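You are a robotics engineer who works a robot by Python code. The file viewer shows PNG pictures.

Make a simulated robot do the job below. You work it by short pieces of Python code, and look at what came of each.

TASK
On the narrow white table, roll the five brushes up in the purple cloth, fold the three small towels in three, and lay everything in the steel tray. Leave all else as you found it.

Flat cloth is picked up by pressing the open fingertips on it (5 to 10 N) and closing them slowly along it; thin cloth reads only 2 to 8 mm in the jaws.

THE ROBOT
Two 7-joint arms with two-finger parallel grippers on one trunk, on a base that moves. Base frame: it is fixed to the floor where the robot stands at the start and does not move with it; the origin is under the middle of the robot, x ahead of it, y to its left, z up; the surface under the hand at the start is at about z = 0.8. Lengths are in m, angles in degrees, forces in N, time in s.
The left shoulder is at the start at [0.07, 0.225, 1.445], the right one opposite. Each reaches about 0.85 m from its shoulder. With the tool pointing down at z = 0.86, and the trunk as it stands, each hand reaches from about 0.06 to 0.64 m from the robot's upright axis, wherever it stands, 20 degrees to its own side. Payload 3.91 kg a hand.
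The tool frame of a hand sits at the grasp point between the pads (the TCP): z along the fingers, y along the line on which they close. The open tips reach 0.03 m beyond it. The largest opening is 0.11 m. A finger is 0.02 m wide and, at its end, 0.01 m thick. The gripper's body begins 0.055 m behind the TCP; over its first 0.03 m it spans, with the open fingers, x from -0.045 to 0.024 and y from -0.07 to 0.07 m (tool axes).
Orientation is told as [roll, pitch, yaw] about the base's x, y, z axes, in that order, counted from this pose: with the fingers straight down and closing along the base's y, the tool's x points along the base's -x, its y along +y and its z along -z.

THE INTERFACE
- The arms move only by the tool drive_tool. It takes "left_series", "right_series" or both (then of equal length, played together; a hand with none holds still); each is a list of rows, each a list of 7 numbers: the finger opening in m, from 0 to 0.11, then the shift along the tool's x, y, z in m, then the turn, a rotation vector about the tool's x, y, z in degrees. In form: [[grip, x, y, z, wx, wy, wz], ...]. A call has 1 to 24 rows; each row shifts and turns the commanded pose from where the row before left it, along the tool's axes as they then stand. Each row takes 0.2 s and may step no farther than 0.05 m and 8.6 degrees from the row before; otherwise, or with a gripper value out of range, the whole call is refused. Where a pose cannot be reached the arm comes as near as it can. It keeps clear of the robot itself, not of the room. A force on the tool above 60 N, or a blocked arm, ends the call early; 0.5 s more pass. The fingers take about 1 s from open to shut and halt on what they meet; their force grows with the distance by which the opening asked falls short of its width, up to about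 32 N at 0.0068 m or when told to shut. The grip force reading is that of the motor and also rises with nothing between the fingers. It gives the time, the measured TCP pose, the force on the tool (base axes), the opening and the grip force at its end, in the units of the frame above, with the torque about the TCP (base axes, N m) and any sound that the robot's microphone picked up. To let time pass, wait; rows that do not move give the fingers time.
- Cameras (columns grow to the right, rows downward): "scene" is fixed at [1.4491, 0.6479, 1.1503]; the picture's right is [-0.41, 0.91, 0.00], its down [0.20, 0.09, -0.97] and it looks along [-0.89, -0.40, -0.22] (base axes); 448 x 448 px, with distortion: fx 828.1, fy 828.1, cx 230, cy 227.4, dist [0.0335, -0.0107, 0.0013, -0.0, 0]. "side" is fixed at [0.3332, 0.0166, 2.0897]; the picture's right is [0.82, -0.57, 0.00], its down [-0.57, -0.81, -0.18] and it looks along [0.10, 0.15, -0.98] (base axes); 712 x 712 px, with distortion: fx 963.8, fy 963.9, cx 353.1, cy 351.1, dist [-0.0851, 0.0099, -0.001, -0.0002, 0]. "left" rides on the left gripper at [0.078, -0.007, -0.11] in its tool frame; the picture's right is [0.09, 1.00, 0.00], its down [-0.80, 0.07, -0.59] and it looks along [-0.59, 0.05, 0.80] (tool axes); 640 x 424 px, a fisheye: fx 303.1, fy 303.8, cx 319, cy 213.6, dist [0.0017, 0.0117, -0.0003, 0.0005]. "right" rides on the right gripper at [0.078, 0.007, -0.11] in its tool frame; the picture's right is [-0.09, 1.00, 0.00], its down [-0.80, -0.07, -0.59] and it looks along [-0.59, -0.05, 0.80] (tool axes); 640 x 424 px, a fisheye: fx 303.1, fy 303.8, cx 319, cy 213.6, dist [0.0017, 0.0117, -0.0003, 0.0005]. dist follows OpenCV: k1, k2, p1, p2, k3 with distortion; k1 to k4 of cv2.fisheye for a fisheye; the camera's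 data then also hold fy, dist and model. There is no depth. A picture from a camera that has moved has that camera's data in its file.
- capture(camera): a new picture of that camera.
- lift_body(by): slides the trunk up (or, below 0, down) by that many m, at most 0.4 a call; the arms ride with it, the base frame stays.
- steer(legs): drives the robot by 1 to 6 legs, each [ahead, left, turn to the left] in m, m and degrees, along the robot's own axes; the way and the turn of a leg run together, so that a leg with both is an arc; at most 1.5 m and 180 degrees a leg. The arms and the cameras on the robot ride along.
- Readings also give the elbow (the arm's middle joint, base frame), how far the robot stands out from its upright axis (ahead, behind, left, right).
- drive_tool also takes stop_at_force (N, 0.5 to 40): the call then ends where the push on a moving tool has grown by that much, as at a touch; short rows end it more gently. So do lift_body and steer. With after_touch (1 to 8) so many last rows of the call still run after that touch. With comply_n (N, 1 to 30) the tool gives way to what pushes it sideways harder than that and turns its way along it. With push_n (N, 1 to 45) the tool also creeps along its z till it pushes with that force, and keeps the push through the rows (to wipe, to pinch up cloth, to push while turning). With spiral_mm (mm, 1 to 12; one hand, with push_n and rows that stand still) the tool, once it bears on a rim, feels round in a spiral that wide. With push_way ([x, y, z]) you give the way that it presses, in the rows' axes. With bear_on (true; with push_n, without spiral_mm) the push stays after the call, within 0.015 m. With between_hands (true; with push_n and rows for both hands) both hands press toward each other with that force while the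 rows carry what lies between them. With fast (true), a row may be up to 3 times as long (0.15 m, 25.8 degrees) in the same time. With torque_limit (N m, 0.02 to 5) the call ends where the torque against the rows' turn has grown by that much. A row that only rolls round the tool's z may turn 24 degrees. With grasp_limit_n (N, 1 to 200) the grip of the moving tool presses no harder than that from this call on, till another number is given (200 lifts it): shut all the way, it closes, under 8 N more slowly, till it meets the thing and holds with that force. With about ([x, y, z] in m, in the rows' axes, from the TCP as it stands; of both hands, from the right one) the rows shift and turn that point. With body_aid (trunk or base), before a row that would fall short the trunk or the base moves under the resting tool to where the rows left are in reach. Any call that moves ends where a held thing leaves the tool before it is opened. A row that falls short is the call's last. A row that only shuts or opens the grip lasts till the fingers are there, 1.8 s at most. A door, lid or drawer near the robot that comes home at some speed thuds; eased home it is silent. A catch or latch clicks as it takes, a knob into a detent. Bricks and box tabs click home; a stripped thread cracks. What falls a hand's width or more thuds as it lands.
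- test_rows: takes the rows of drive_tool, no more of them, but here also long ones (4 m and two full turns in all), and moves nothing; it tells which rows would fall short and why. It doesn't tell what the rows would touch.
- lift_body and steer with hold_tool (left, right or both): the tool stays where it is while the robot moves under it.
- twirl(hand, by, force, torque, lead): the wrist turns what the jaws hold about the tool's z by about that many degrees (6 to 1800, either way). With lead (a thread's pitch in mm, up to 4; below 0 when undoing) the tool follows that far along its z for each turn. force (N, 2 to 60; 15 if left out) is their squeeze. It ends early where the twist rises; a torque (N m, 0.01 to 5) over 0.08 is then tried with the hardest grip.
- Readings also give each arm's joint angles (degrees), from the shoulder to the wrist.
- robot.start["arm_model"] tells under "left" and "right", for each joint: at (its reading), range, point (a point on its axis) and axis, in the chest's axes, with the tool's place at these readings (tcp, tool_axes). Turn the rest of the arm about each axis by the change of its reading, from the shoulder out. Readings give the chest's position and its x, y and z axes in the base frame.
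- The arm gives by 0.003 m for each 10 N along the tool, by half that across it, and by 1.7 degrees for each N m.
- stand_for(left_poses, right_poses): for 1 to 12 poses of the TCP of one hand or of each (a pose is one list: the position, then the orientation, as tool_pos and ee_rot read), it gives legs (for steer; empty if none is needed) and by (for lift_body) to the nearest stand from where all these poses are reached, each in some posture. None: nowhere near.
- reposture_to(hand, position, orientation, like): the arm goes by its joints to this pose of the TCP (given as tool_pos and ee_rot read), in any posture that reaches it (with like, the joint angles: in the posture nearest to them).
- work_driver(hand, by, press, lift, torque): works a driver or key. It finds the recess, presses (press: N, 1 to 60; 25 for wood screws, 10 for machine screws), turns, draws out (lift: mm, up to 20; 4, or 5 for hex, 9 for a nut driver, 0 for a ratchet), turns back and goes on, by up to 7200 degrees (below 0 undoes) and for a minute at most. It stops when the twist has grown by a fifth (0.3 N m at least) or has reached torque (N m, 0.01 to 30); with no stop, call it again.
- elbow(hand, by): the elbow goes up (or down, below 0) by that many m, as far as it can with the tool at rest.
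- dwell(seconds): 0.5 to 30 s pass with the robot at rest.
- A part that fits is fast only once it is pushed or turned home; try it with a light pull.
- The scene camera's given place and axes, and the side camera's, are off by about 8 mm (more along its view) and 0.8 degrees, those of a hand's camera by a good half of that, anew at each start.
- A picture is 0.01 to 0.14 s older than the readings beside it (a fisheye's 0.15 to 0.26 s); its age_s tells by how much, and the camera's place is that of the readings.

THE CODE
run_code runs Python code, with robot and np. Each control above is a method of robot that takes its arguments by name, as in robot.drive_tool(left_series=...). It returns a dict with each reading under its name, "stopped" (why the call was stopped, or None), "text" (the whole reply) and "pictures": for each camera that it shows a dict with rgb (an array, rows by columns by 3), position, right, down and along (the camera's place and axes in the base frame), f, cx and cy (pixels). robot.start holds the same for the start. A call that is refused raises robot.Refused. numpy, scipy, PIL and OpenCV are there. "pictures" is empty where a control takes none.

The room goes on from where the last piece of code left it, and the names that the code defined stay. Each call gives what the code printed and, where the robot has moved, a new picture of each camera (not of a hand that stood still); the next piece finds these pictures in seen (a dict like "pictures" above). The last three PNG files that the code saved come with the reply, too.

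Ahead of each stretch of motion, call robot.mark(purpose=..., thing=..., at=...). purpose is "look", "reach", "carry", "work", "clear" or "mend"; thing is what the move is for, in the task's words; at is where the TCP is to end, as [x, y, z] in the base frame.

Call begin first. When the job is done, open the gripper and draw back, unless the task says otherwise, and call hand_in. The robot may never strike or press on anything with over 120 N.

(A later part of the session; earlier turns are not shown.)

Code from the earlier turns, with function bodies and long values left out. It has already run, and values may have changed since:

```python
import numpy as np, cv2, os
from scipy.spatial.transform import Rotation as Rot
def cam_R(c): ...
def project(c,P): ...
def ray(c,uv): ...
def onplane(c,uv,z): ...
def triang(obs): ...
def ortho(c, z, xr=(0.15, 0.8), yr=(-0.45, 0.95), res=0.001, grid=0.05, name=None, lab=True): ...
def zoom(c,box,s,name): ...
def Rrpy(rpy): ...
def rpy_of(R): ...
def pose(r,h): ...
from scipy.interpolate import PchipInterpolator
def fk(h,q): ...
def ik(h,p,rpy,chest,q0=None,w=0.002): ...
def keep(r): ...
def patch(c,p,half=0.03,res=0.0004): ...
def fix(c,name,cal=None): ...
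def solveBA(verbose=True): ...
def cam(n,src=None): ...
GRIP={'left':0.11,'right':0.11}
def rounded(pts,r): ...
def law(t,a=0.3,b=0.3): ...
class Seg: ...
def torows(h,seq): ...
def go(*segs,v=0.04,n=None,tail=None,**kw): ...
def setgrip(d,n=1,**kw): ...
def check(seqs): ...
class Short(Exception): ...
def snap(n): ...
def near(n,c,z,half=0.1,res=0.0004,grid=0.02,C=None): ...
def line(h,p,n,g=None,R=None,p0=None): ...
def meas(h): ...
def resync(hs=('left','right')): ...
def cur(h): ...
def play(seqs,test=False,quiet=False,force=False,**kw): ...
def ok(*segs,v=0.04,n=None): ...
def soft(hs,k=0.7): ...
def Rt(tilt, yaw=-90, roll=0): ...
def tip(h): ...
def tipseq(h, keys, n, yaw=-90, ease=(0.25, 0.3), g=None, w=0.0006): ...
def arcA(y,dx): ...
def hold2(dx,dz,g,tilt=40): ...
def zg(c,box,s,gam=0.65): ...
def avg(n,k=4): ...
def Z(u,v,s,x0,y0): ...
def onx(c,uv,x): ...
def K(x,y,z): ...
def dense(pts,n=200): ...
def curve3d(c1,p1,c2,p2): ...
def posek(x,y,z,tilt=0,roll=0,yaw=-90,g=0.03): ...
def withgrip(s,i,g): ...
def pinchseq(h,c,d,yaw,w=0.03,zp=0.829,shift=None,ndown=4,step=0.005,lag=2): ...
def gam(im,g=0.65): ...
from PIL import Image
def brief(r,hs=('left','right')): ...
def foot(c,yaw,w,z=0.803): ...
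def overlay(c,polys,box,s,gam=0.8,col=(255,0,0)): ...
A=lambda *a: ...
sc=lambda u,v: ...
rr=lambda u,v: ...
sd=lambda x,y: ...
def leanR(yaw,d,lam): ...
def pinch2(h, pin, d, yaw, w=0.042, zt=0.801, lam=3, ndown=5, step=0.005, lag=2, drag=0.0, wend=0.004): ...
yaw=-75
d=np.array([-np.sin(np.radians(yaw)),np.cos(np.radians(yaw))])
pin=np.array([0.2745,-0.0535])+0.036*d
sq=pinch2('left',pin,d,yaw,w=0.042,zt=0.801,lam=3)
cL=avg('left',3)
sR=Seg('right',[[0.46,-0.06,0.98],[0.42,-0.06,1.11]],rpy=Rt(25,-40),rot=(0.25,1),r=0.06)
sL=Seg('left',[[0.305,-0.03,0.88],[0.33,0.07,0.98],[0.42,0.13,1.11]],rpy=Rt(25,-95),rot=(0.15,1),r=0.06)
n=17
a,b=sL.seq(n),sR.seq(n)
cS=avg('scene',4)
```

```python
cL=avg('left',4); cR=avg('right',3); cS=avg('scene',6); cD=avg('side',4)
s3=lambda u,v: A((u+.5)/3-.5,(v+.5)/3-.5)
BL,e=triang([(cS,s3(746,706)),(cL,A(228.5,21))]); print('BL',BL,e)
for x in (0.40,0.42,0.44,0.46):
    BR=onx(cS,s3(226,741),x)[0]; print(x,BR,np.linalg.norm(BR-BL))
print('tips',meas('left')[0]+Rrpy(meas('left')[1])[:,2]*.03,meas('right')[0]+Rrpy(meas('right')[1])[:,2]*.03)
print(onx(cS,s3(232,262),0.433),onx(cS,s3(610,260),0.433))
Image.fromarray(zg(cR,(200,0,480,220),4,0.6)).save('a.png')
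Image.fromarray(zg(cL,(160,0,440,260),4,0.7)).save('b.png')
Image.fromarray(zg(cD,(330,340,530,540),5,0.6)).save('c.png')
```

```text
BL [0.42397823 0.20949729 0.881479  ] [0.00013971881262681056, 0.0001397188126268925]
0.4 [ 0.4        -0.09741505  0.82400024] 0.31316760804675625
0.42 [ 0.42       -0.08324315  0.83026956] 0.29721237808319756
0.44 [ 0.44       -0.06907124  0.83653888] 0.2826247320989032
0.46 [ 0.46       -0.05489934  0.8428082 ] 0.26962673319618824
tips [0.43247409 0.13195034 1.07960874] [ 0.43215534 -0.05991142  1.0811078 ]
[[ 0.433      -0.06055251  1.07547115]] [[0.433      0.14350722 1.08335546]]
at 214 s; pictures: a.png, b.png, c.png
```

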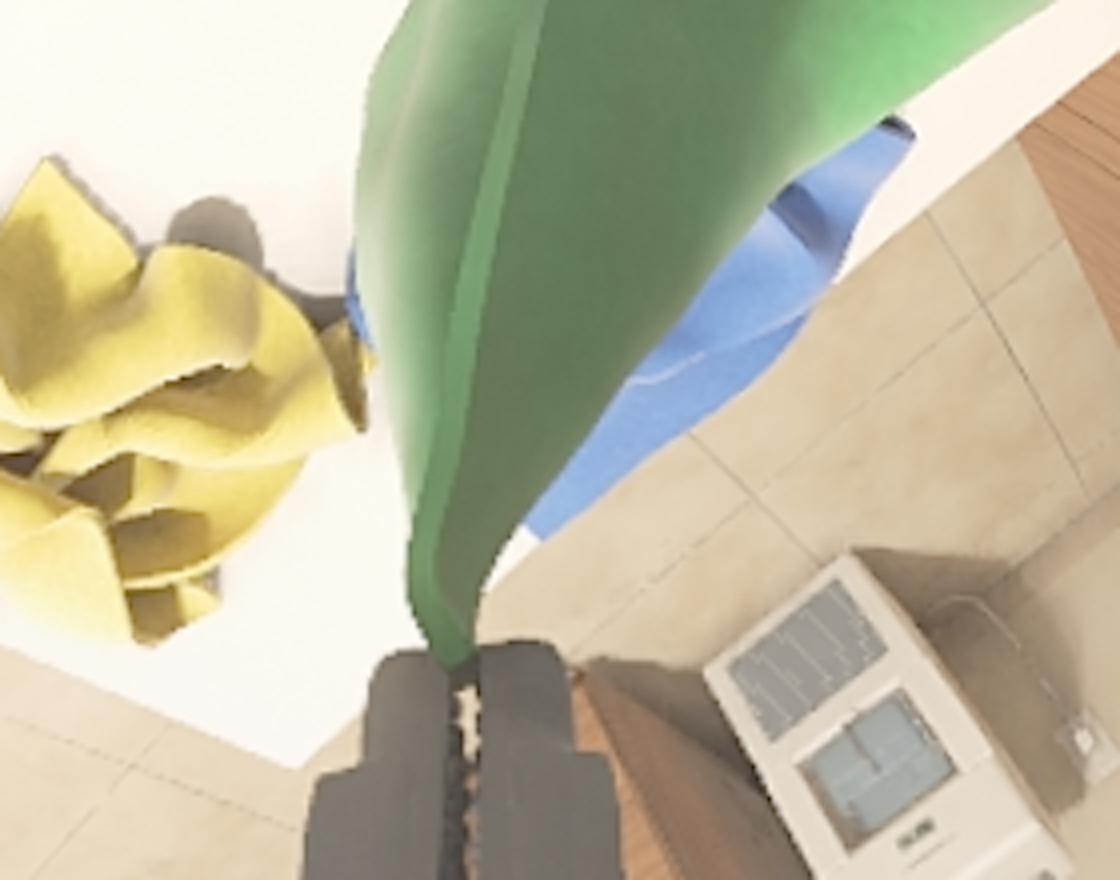

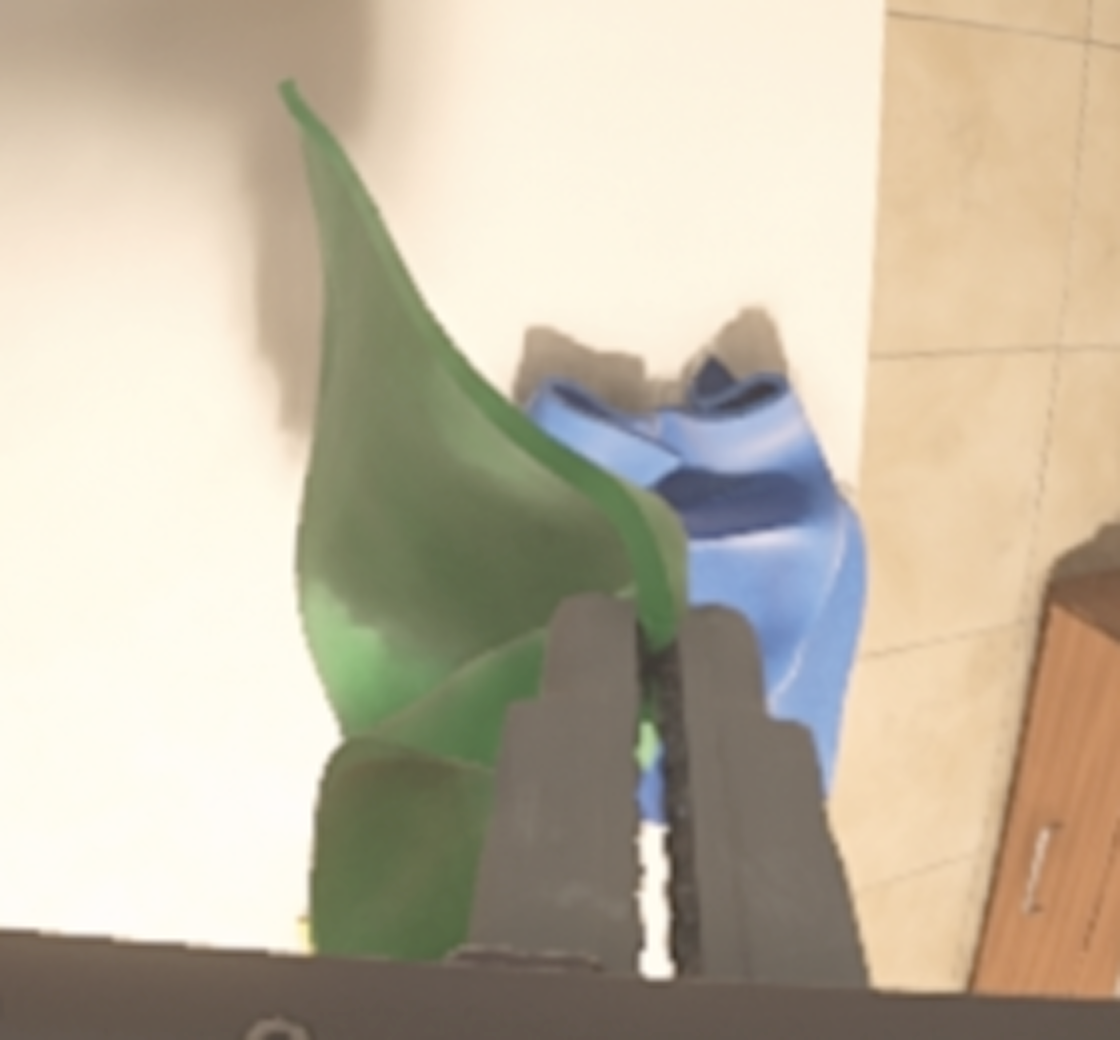

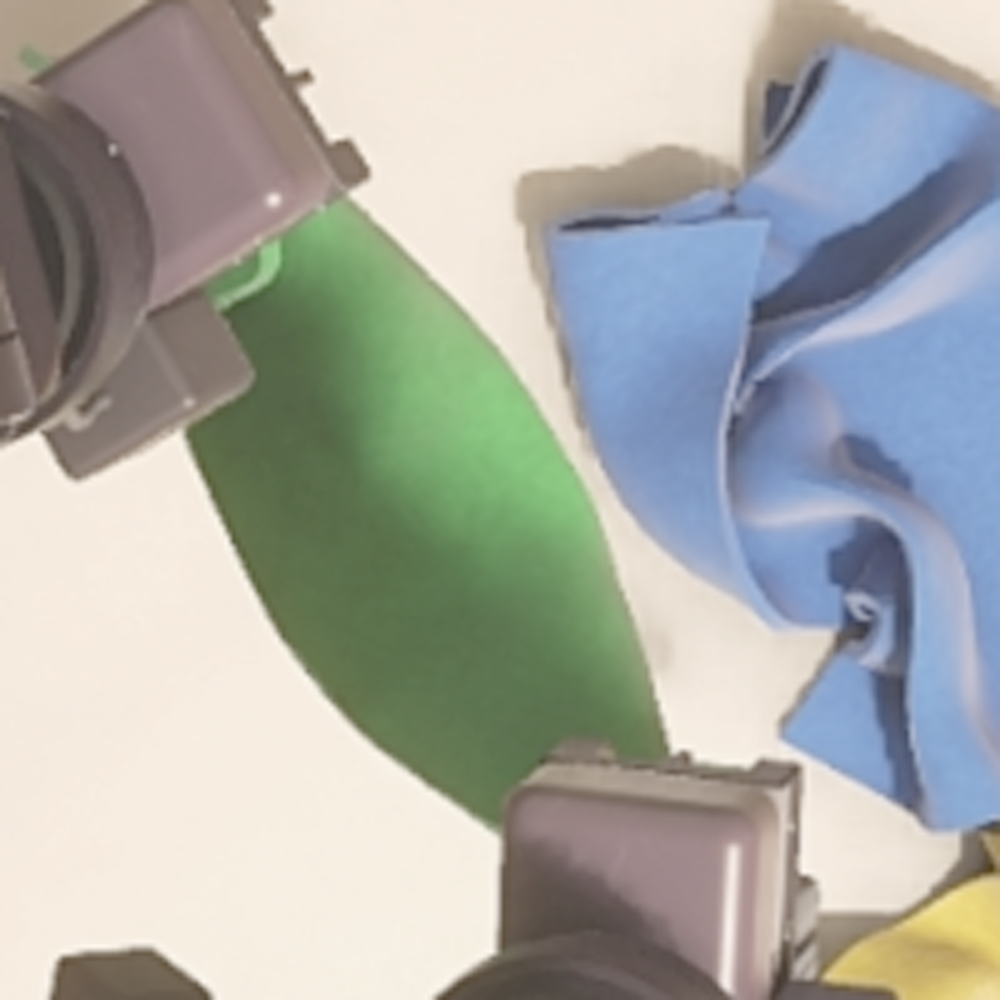

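```python
robot.mark(purpose='carry',thing='green towel',at=[0.365,0.30,1.085])
r=keep(robot.steer(legs=[[0.0,0.335,-0.4]])); resync(); brief(r)
def TS(h,tips,tilt=0,yaw=-90,roll=0,R=None,**kw):
    R=Rt(tilt,yaw,roll) if R is None else R
    return Seg(h,[np.array(t,float)-0.03*R[:,2] for t in tips],rpy=R,**kw)
sR=TS('right',[[0.375,0.17,1.068]],25,-50,10); sL=TS('left',[[0.375,0.425,1.048]],25,-92,-22)
print(ok(sL,sR,v=0.025))
r=go(sL,sR,v=0.025)
cS=avg('scene',4)
Image.fromarray(zg(cS,(148,20,448,340),3,0.8)).save('b.png')
```

```text
L [0.4206 0.457  1.1065] [24.9, 2.1, -95.0] F [0.4, -0.9, -0.8] w 0.0035 gf 28.0 q [-13  12 -16 132  -2 -92 -74]
R [0.4175 0.2648 1.1084] [16.6, -18.7, -43.3] F [-0.3, -1.1, 0.4] w 0.002 gf 27.0 q [ 11  19 -50 122   8 -99  85]
 t 216.6 stopped None base [0.0057, 0.2943, -0.3] chest z 1.4348
(False, 7, "left hand would fall short: row 5, 6, 7 (row 5: the arm would meet the robot's body; short by 0.007 m and 2.0 degrees; another posture of the arm reaches the last pose; with body_aid the robot looks for a place from which the rows are in reach)")
Traceback (most recent call last):
  File "code94", line 8, in <module>
    r=go(sL,sR,v=0.025)
  File "code10", line 60, in go
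    return play(seqs,**kw)
  File "code15", line 15, in play
    if 'every row is in reach' not in t and not force: raise Short(t)
                                                       ^^^^^^^^^^^^^^
Short: left hand would fall short: row 5, 6, 7 (row 5: the arm would meet the robot's body; short by 0.007 m and 2.0 degrees; another posture of the arm reaches the last pose; with body_aid the robot looks for a place from which the rows are in reach)
at 218 s; pictures: scene, right, left, side
```

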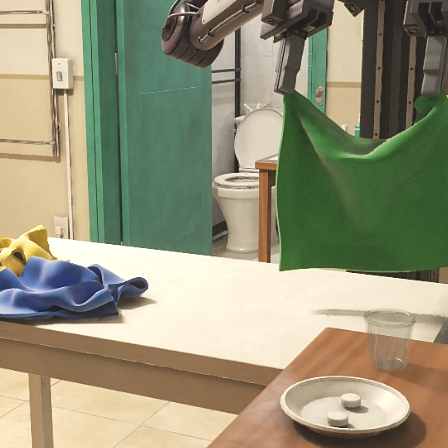

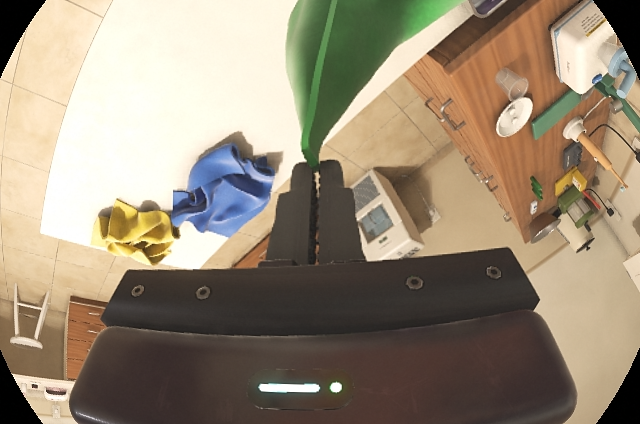

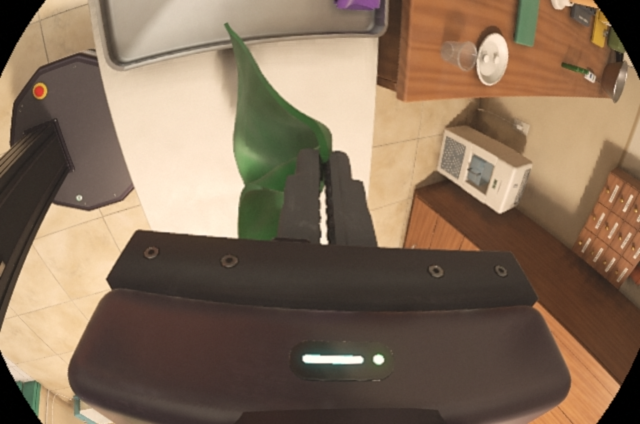

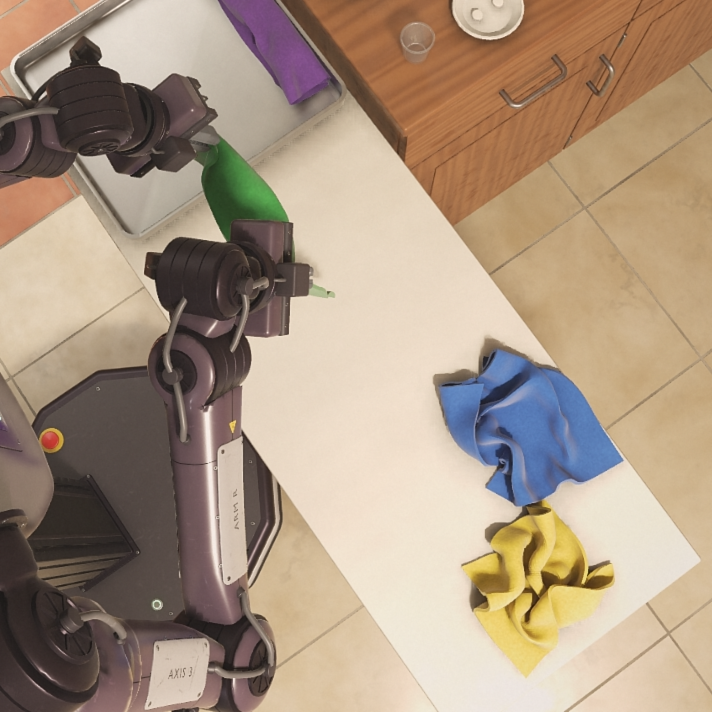

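```python
for x,t,ro in [(0.375,25,-10),(0.375,15,-15),(0.39,20,-15),(0.39,25,-10),(0.40,25,-15),(0.40,20,-22),(0.385,15,-22),(0.375,20,0)]:
    sR=TS('right',[[x,0.17,1.068]],t,-50,10); sL=TS('left',[[x,0.425,1.048]],t,-92,ro)
    o=ok(sL,sR,v=0.025); print(x,t,ro,o[0],o[1],o[2][:150] if not o[0] else '')
```

```text
0.375 25 -10 True 7 
0.375 15 -15 True 6 
0.39 20 -15 True 6 
0.39 25 -10 True 6 
0.4 25 -15 False 6 left hand would fall short: row 5 (row 5: the arm would meet the robot's body; short by 0.004 m and 1.0 degrees; another posture of the arm reaches th
0.4 20 -22 True 6 
0.385 15 -22 True 6 
0.375 20 0 True 6
at 218 s; pictures: scene, side
```

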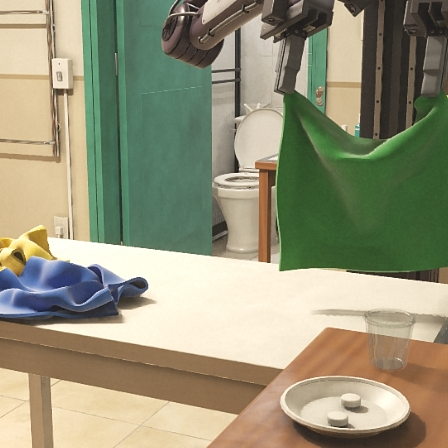

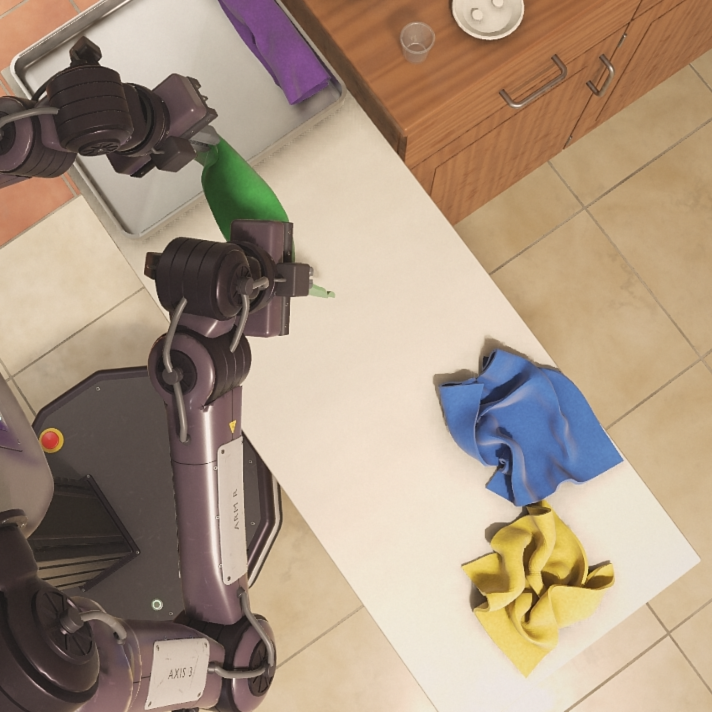

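```python
robot.mark(purpose='work',thing='green towel',at=[0.375,0.29,1.085])
sR=TS('right',[[0.38,0.16,1.068]],15,-50,10); sL=TS('left',[[0.38,0.415,1.050]],15,-92,-17)
r=go(sL,sR,v=0.025)
cS=avg('scene',4)
Image.fromarray(zg(cS,(148,20,448,340),3,0.8)).save('b.png')
```

```text
L [0.3725 0.4219 1.0775] [15.6, -16.7, -91.9] F [-1.9, -1.1, -3.4] w 0.0035 gf 28.3 q [ -23   -9  -13  132   26  -94 -109]
R [0.3728 0.1542 1.0961] [18.2, -1.9, -51.8] F [1.2, 1.1, 0.7] w 0.002 gf 26.3 q [-20   2 -15 135  17 -98  49]
 t 220.0 stopped None base [0.0058, 0.2943, -0.4] chest z 1.4349
   miss left [ 0.3 -1.6 -0.2]
   miss right [ 0.6 -0.8 -0.4]
at 224 s; pictures: scene, right, left, side, b.png
```

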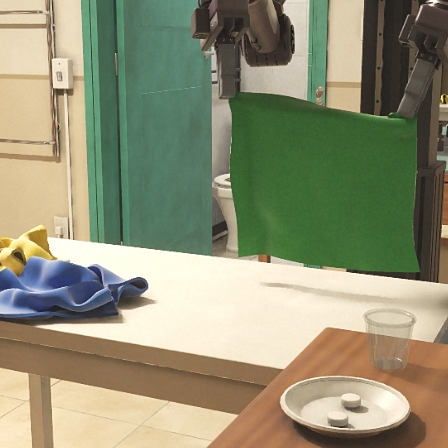

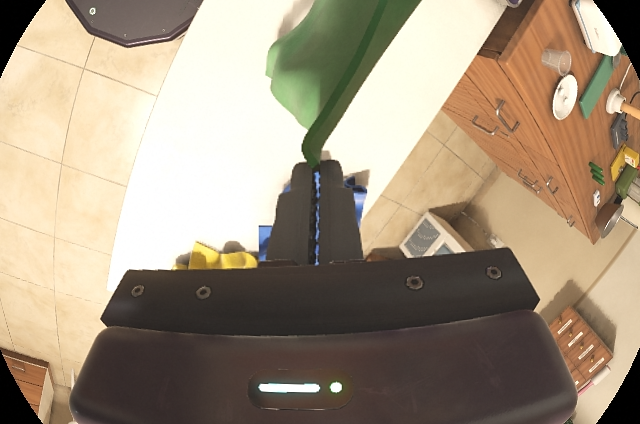

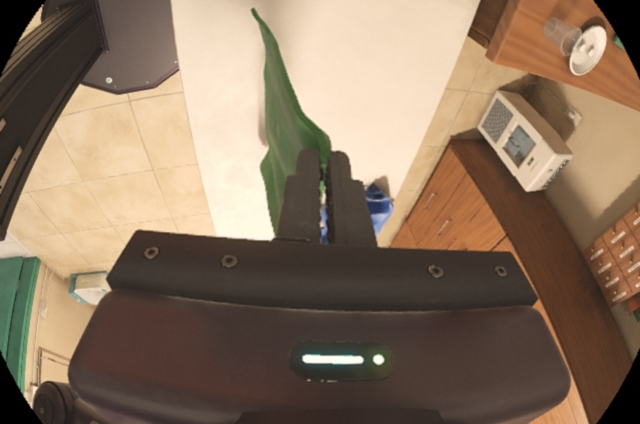

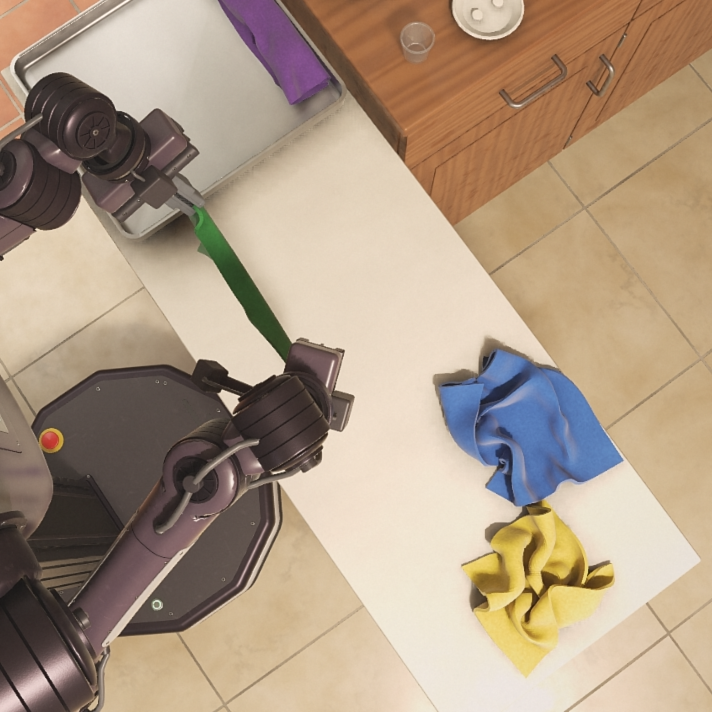

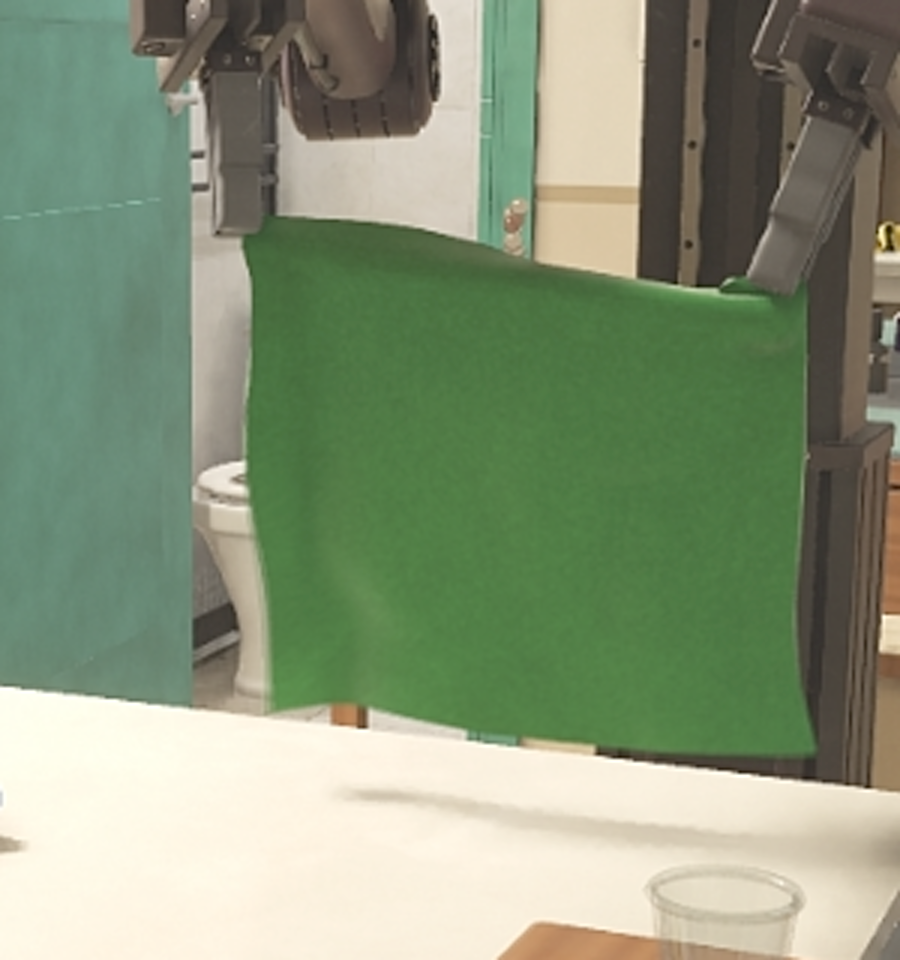

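```python
cL=avg('left',4); cR=avg('right',3); cS=avg('scene',6); cD=avg('side',4)
s3=lambda u,v: A(148+(u+.5)/3-.5,20+(v+.5)/3-.5)
BL,e=triang([(cS,s3(816,755)),(cL,A(252.5,9.5))]); print('BL',BL,e)
for uv in [(268,78),(266,72),(271,83)]:
    print('BR',triang([(cS,s3(272,712)),(cR,A(*uv))]))
for uv in [(243,237),(268,217),(400,222),(530,262),(720,290),(805,285),(350,703),(500,735),(650,753)]:
    print(uv,onx(cS,s3(*uv),0.378).round(3))
Image.fromarray(zg(cR,(220,0,460,200),4,0.8)).save('a.png')
Image.fromarray(zg(cL,(180,0,420,260),4,0.8)).save('b.png')
Image.fromarray(zg(cD,(150,170,350,370),5,0.6)).save('c.png')
```

```text
BL [0.35829957 0.43518653 0.8408675 ] [0.0006336860326109225, 0.0006336860326109274]
BR (array([0.38403756, 0.17547801, 0.83627535]), [0.0013658870586180775, 0.0013658870586182015])
BR (array([0.37986592, 0.1774376 , 0.83492834]), [0.0021465052638992557, 0.002146505263899317])
BR (array([0.38886651, 0.17454853, 0.83789873]), [0.004209072570006857, 0.004209072570006839])
(243, 237) [[0.378 0.157 1.064]]
(268, 217) [[0.378 0.169 1.073]]
(400, 222) [[0.378 0.235 1.074]]
(530, 262) [[0.378 0.298 1.058]]
(720, 290) [[0.378 0.385 1.05 ]]
(805, 285) [[0.378 0.421 1.054]]
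(350, 703) [[0.378 0.215 0.844]]
(500, 735) [[0.378 0.291 0.837]]
(650, 753) [[0.378 0.363 0.838]]
at 224 s; pictures: a.png, b.png, c.png
```

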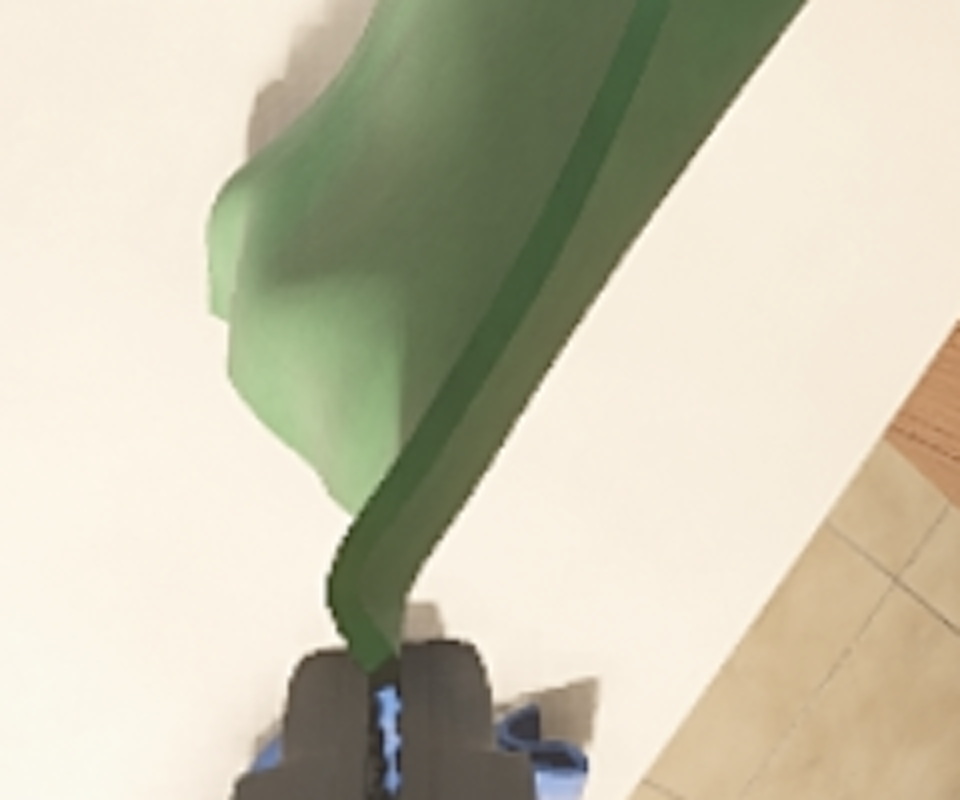

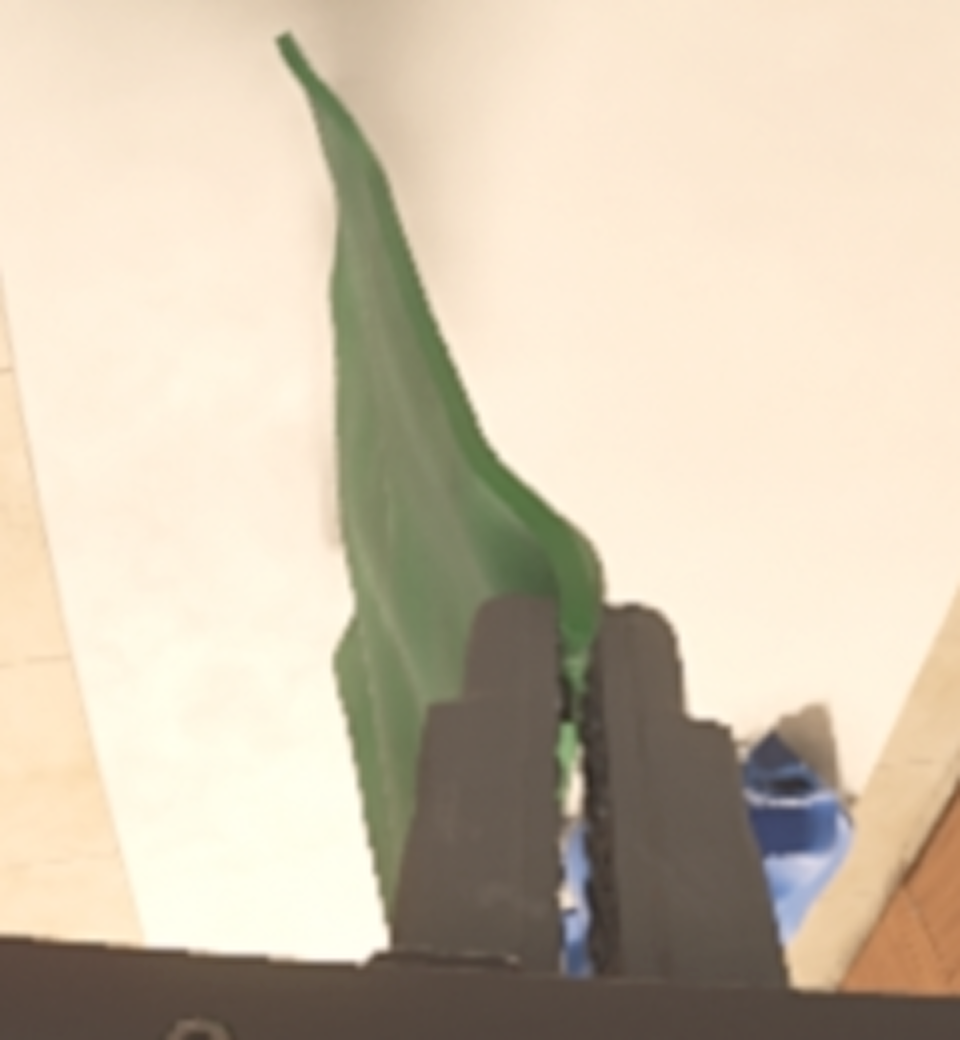

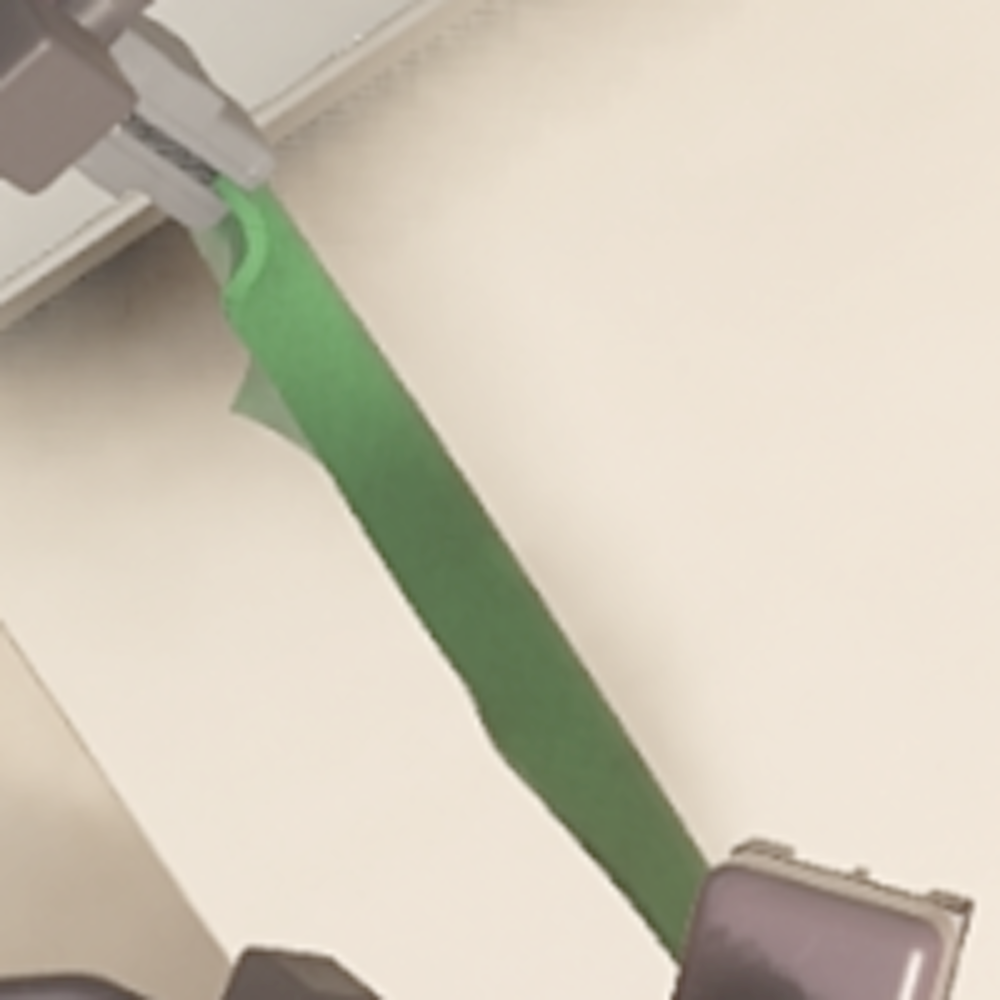

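```python
def curve(keys,n,ease=(0.25,0.3),wts=None):
    K=np.array(keys,float); wts=np.ones(K.shape[1]) if wts is None else np.array(wts)
    d=np.r_[0,np.cumsum(np.linalg.norm(np.diff(K*wts,axis=0),axis=1))]; f=PchipInterpolator(d/d[-1],K)
    return np.array([f(law((i+1)/n,*ease)) for i in range(n)])
def both(keys,n,ease=(0.25,0.3),g=None):
    # keys: rows of (left x,y,z,tilt,roll,yaw, right x,y,z,tilt,roll,yaw) for the fingertips
    C=curve(keys,n,ease,[1,1,1,.0006,.0006,.0006]*2)
    return {h:[posek(*c[o:o+3],tilt=c[o+3],roll=c[o+4],yaw=c[o+5],g=(GRIP[h] if g is None else g)) for c in C] for h,o in (('left',0),('right',6))}
K=lambda x,z,t=15,dz=0.020,dx=0.0:[x+dx,0.415,z-dz,t,-17,-92, x,0.16,z,t,10,-50]
keys=[K(0.38,1.068,dz=0.018),K(0.378,1.038),K(0.405,1.018),K(0.465,0.962),K(0.548,0.880)]
sq=both(keys,15)
robot.mark(purpose='work',thing='green towel',at=[0.54,0.29,0.90])
r=play(sq)
cS=avg('scene',4); cD=avg('side',4)
Image.fromarray(zg(cS,(148,160,448,360),4,0.8)).save('b.png')
ortho(cD,0.804,xr=(0.30,0.66),yr=(0.10,0.50),res=0.0005,grid=0.05,name='c.png');
```

```text
Traceback (most recent call last):
  File "code98", line 13, in <module>
    r=play(sq)
  File "code15", line 15, in play
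    if 'every row is in reach' not in t and not force: raise Short(t)
                                                       ^^^^^^^^^^^^^^
Short: left hand would fall short: row 5, 6, 7, 8, 9, 10, 11, 12, 13, 14, 15 (row 5: the arm would meet the robot's body; short by 0.022 m and 0.0 degrees; another posture of the arm reaches the last pose; with body_aid the robot looks for a place from which the rows are in reach)
at 224 s; pictures: scene, side
```

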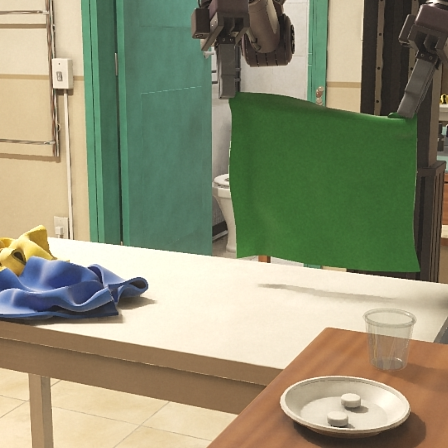

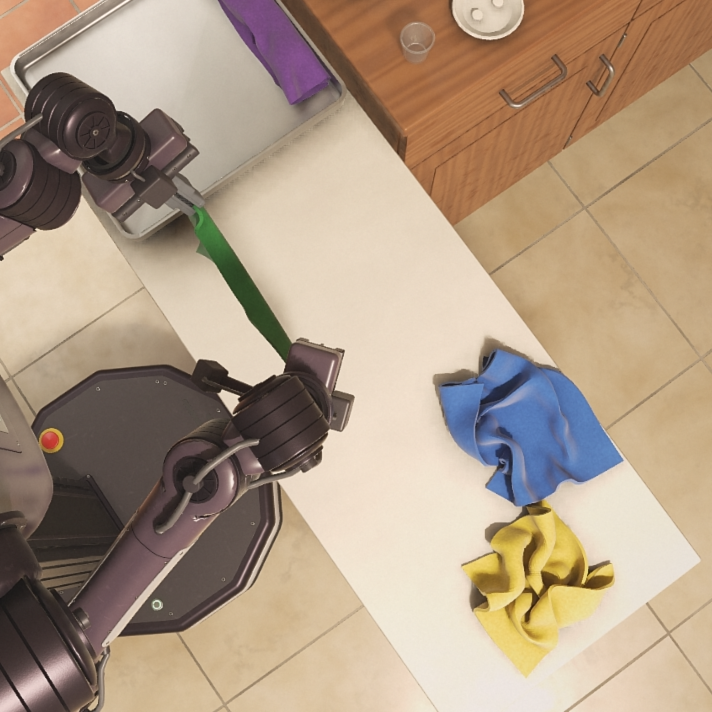

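```python
K=lambda x,z,t=15,ro=-17,dz=0.020,dx=0.0:[x+dx,0.415,z-dz,t,ro,-92, x,0.16,z,t,10,-50]
for r1,r2,r3 in [(-12,-10,-12),(-10,-6,-10),(-8,-3,-8),(-6,0,0)]:
    keys=[K(0.38,1.068,dz=0.018),K(0.378,1.038,ro=r1),K(0.405,1.018,ro=r2),K(0.465,0.962,ro=r2),K(0.548,0.880,ro=r3)]
    print(r1,r2,r3,check(both(keys,15))[:200])
```

```text
-12 -10 -12 left hand would fall short: row 8 (row 8: the arm would meet the robot's body; short by 0.022 m and 0.0 degrees; another posture of the arm reaches the last pose; with body_aid the robot looks for a p
-10 -6 -10 left hand would fall short: row 11 (row 11: the arm would meet the robot's body; short by 0.011 m and 0.0 degrees; another posture of the arm reaches the last pose; with body_aid the robot looks for a
-8 -3 -8 every row is in reach
-6 0 0 every row is in reach
at 224 s; pictures: scene, side
```

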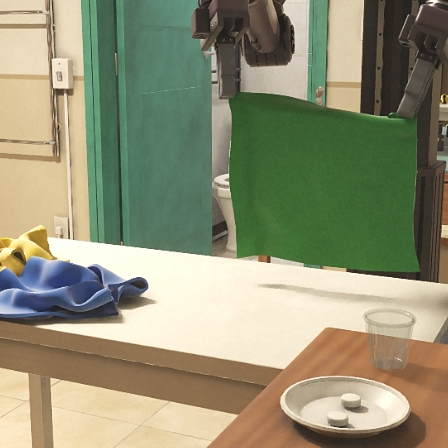

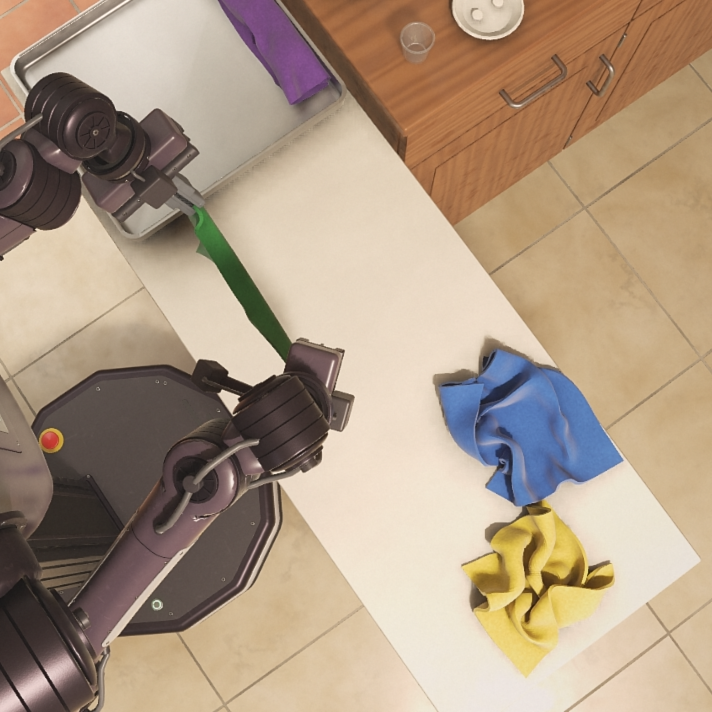

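```python
keys=[K(0.38,1.068,dz=0.018),K(0.378,1.038,ro=-7),K(0.405,1.018,ro=-1),K(0.465,0.962,ro=0),K(0.548,0.880,ro=0)]
sq=both(keys,15)
robot.mark(purpose='work',thing='green towel',at=[0.54,0.29,0.90])
r=play(sq)
cS=avg('scene',4); cD=avg('side',4)
Image.fromarray(zg(cS,(148,160,448,360),4,0.8)).save('b.png')
ortho(cD,0.804,xr=(0.30,0.66),yr=(0.10,0.50),res=0.0005,grid=0.05,name='c.png');
```

```text
L [0.5409 0.4133 0.8889] [15.1, 0.5, -92.1] F [-0.1, -3.5, -1.9] w 0.0034 gf 28.0 q [ 10  -4 -15  72  14 -67 -90]
R [0.5405 0.1545 0.9075] [18.1, -1.7, -51.6] F [-0.3, 3.0, 1.2] w 0.002 gf 26.2 q [  7  -8   2  78  -6 -69  55]
 t 228.2 stopped None base [0.0058, 0.2943, -0.4] chest z 1.4347
   miss left [ 0.7 -1.7 -0.1]
   miss right [ 0.3 -0.5 -1. ]
at 228 s; pictures: scene, right, left, side, b.png, c.png
```

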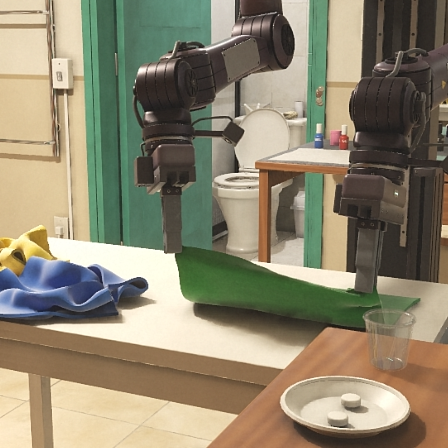

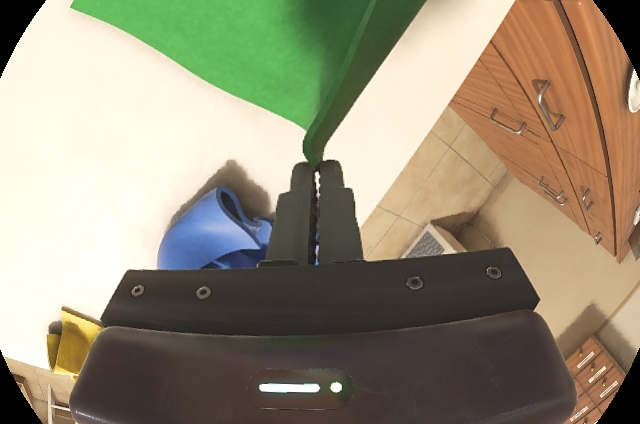

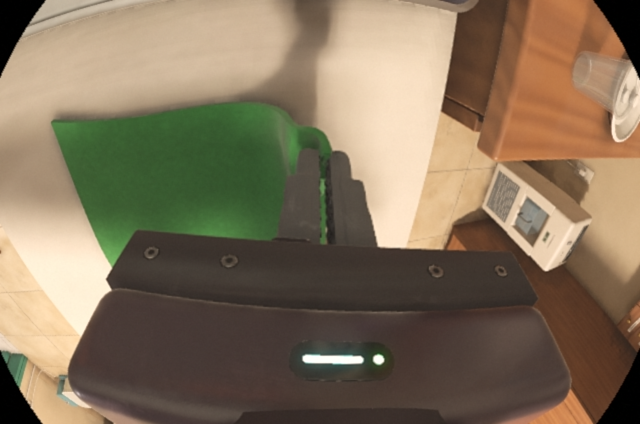

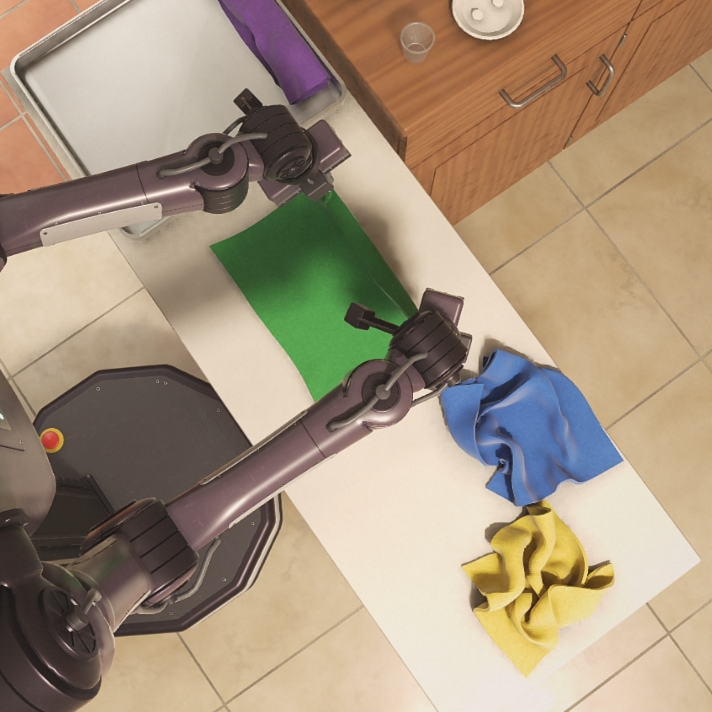

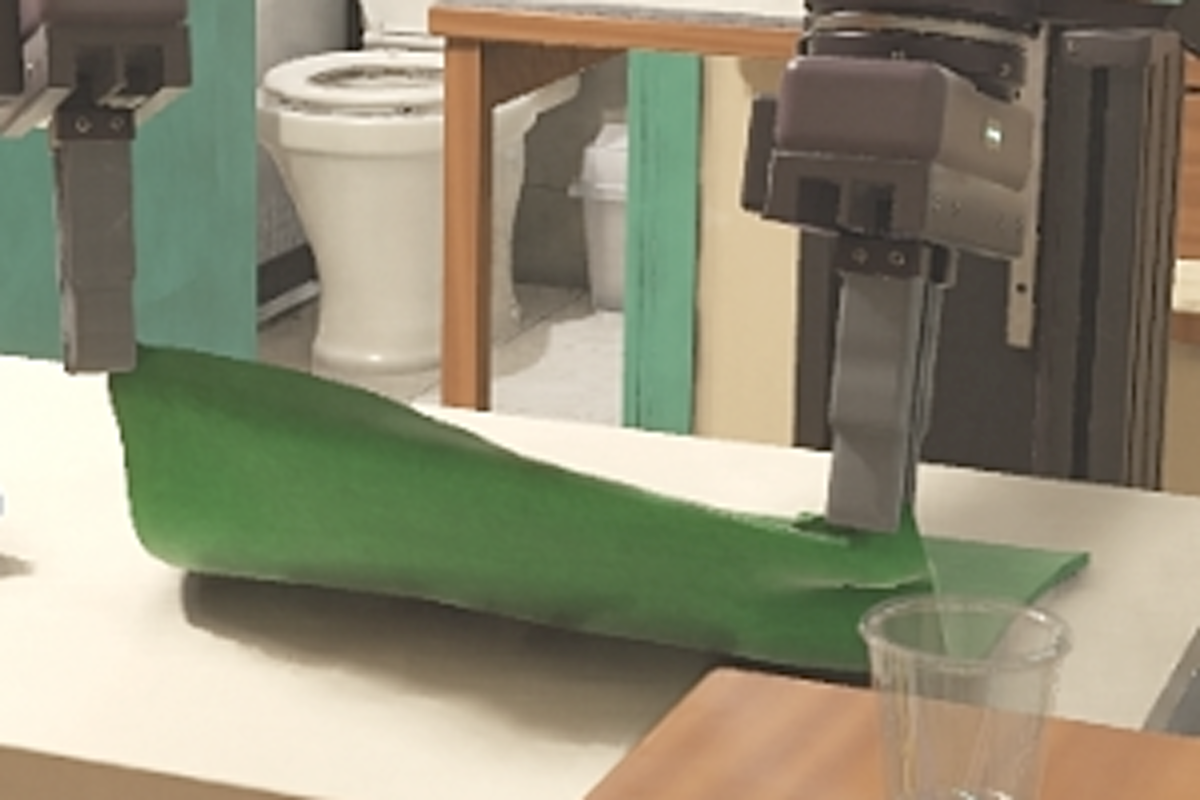

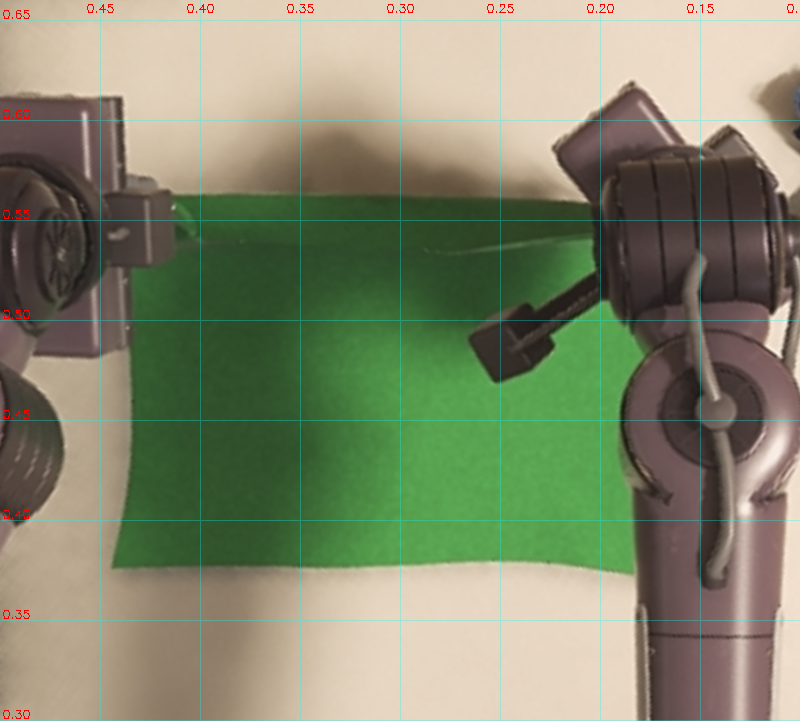

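```python
cR=avg('right',3); cL=avg('left',3)
print('near corners',onplane(cR,A(71,9),0.804),onplane(cL,A(52,122),0.804),onplane(cD,A(209.5,245.5),0.804))
print('right side edge',onplane(cR,np.array([[150,48],[220,88],[300,128]],float),0.804).round(3))
K2=lambda xl,zl,xr,zr,t,ro:[xl,0.416,zl,t,ro,-92, xr,0.161,zr,t,10,-50]
keys=[K2(0.548,0.860,0.548,0.880,15,0),K2(0.527,0.852,0.521,0.866,20,0),K2(0.506,0.838,0.495,0.845,28,-2),K2(0.492,0.819,0.478,0.819,35,-5)]
sq=both(keys,9)
robot.mark(purpose='work',thing='green towel',at=[0.468,0.29,0.843])
r=play(sq)
cS=avg('scene',4); cD=avg('side',4)
Image.fromarray(zg(cS,(148,160,448,360),4,0.8)).save('b.png')
ortho(cD,0.806,xr=(0.30,0.66),yr=(0.10,0.50),res=0.0005,grid=0.05,name='c.png');
```

```text
near corners [[0.37290643 0.17695703 0.804     ]] [[0.37650239 0.44301184 0.804     ]] [[0.37717521 0.44390572 0.804     ]]
right side edge [[0.436 0.172 0.804]
 [0.491 0.166 0.804]
 [0.556 0.165 0.804]]
L [0.4751 0.417  0.8436] [35.0, -3.7, -92.0] F [-1.5, -3.0, -1.8] w 0.0033 gf 27.3 q [-10  -1 -14  81   9 -35 -85]
R [0.4613 0.1561 0.8429] [34.0, -13.5, -57.3] F [-0.4, 1.2, 0.4] w 0.002 gf 26.5 q [-15  -7  -2  84  -2 -34  53]
 t 230.5 stopped None base [0.0058, 0.2943, -0.4] chest z 1.4347
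   miss left [ 0.3 -1.1  0.1]
   miss right [ 0.5 -0.6 -0.3]
at 230 s; pictures: scene, right, left, side, b.png, c.png
```

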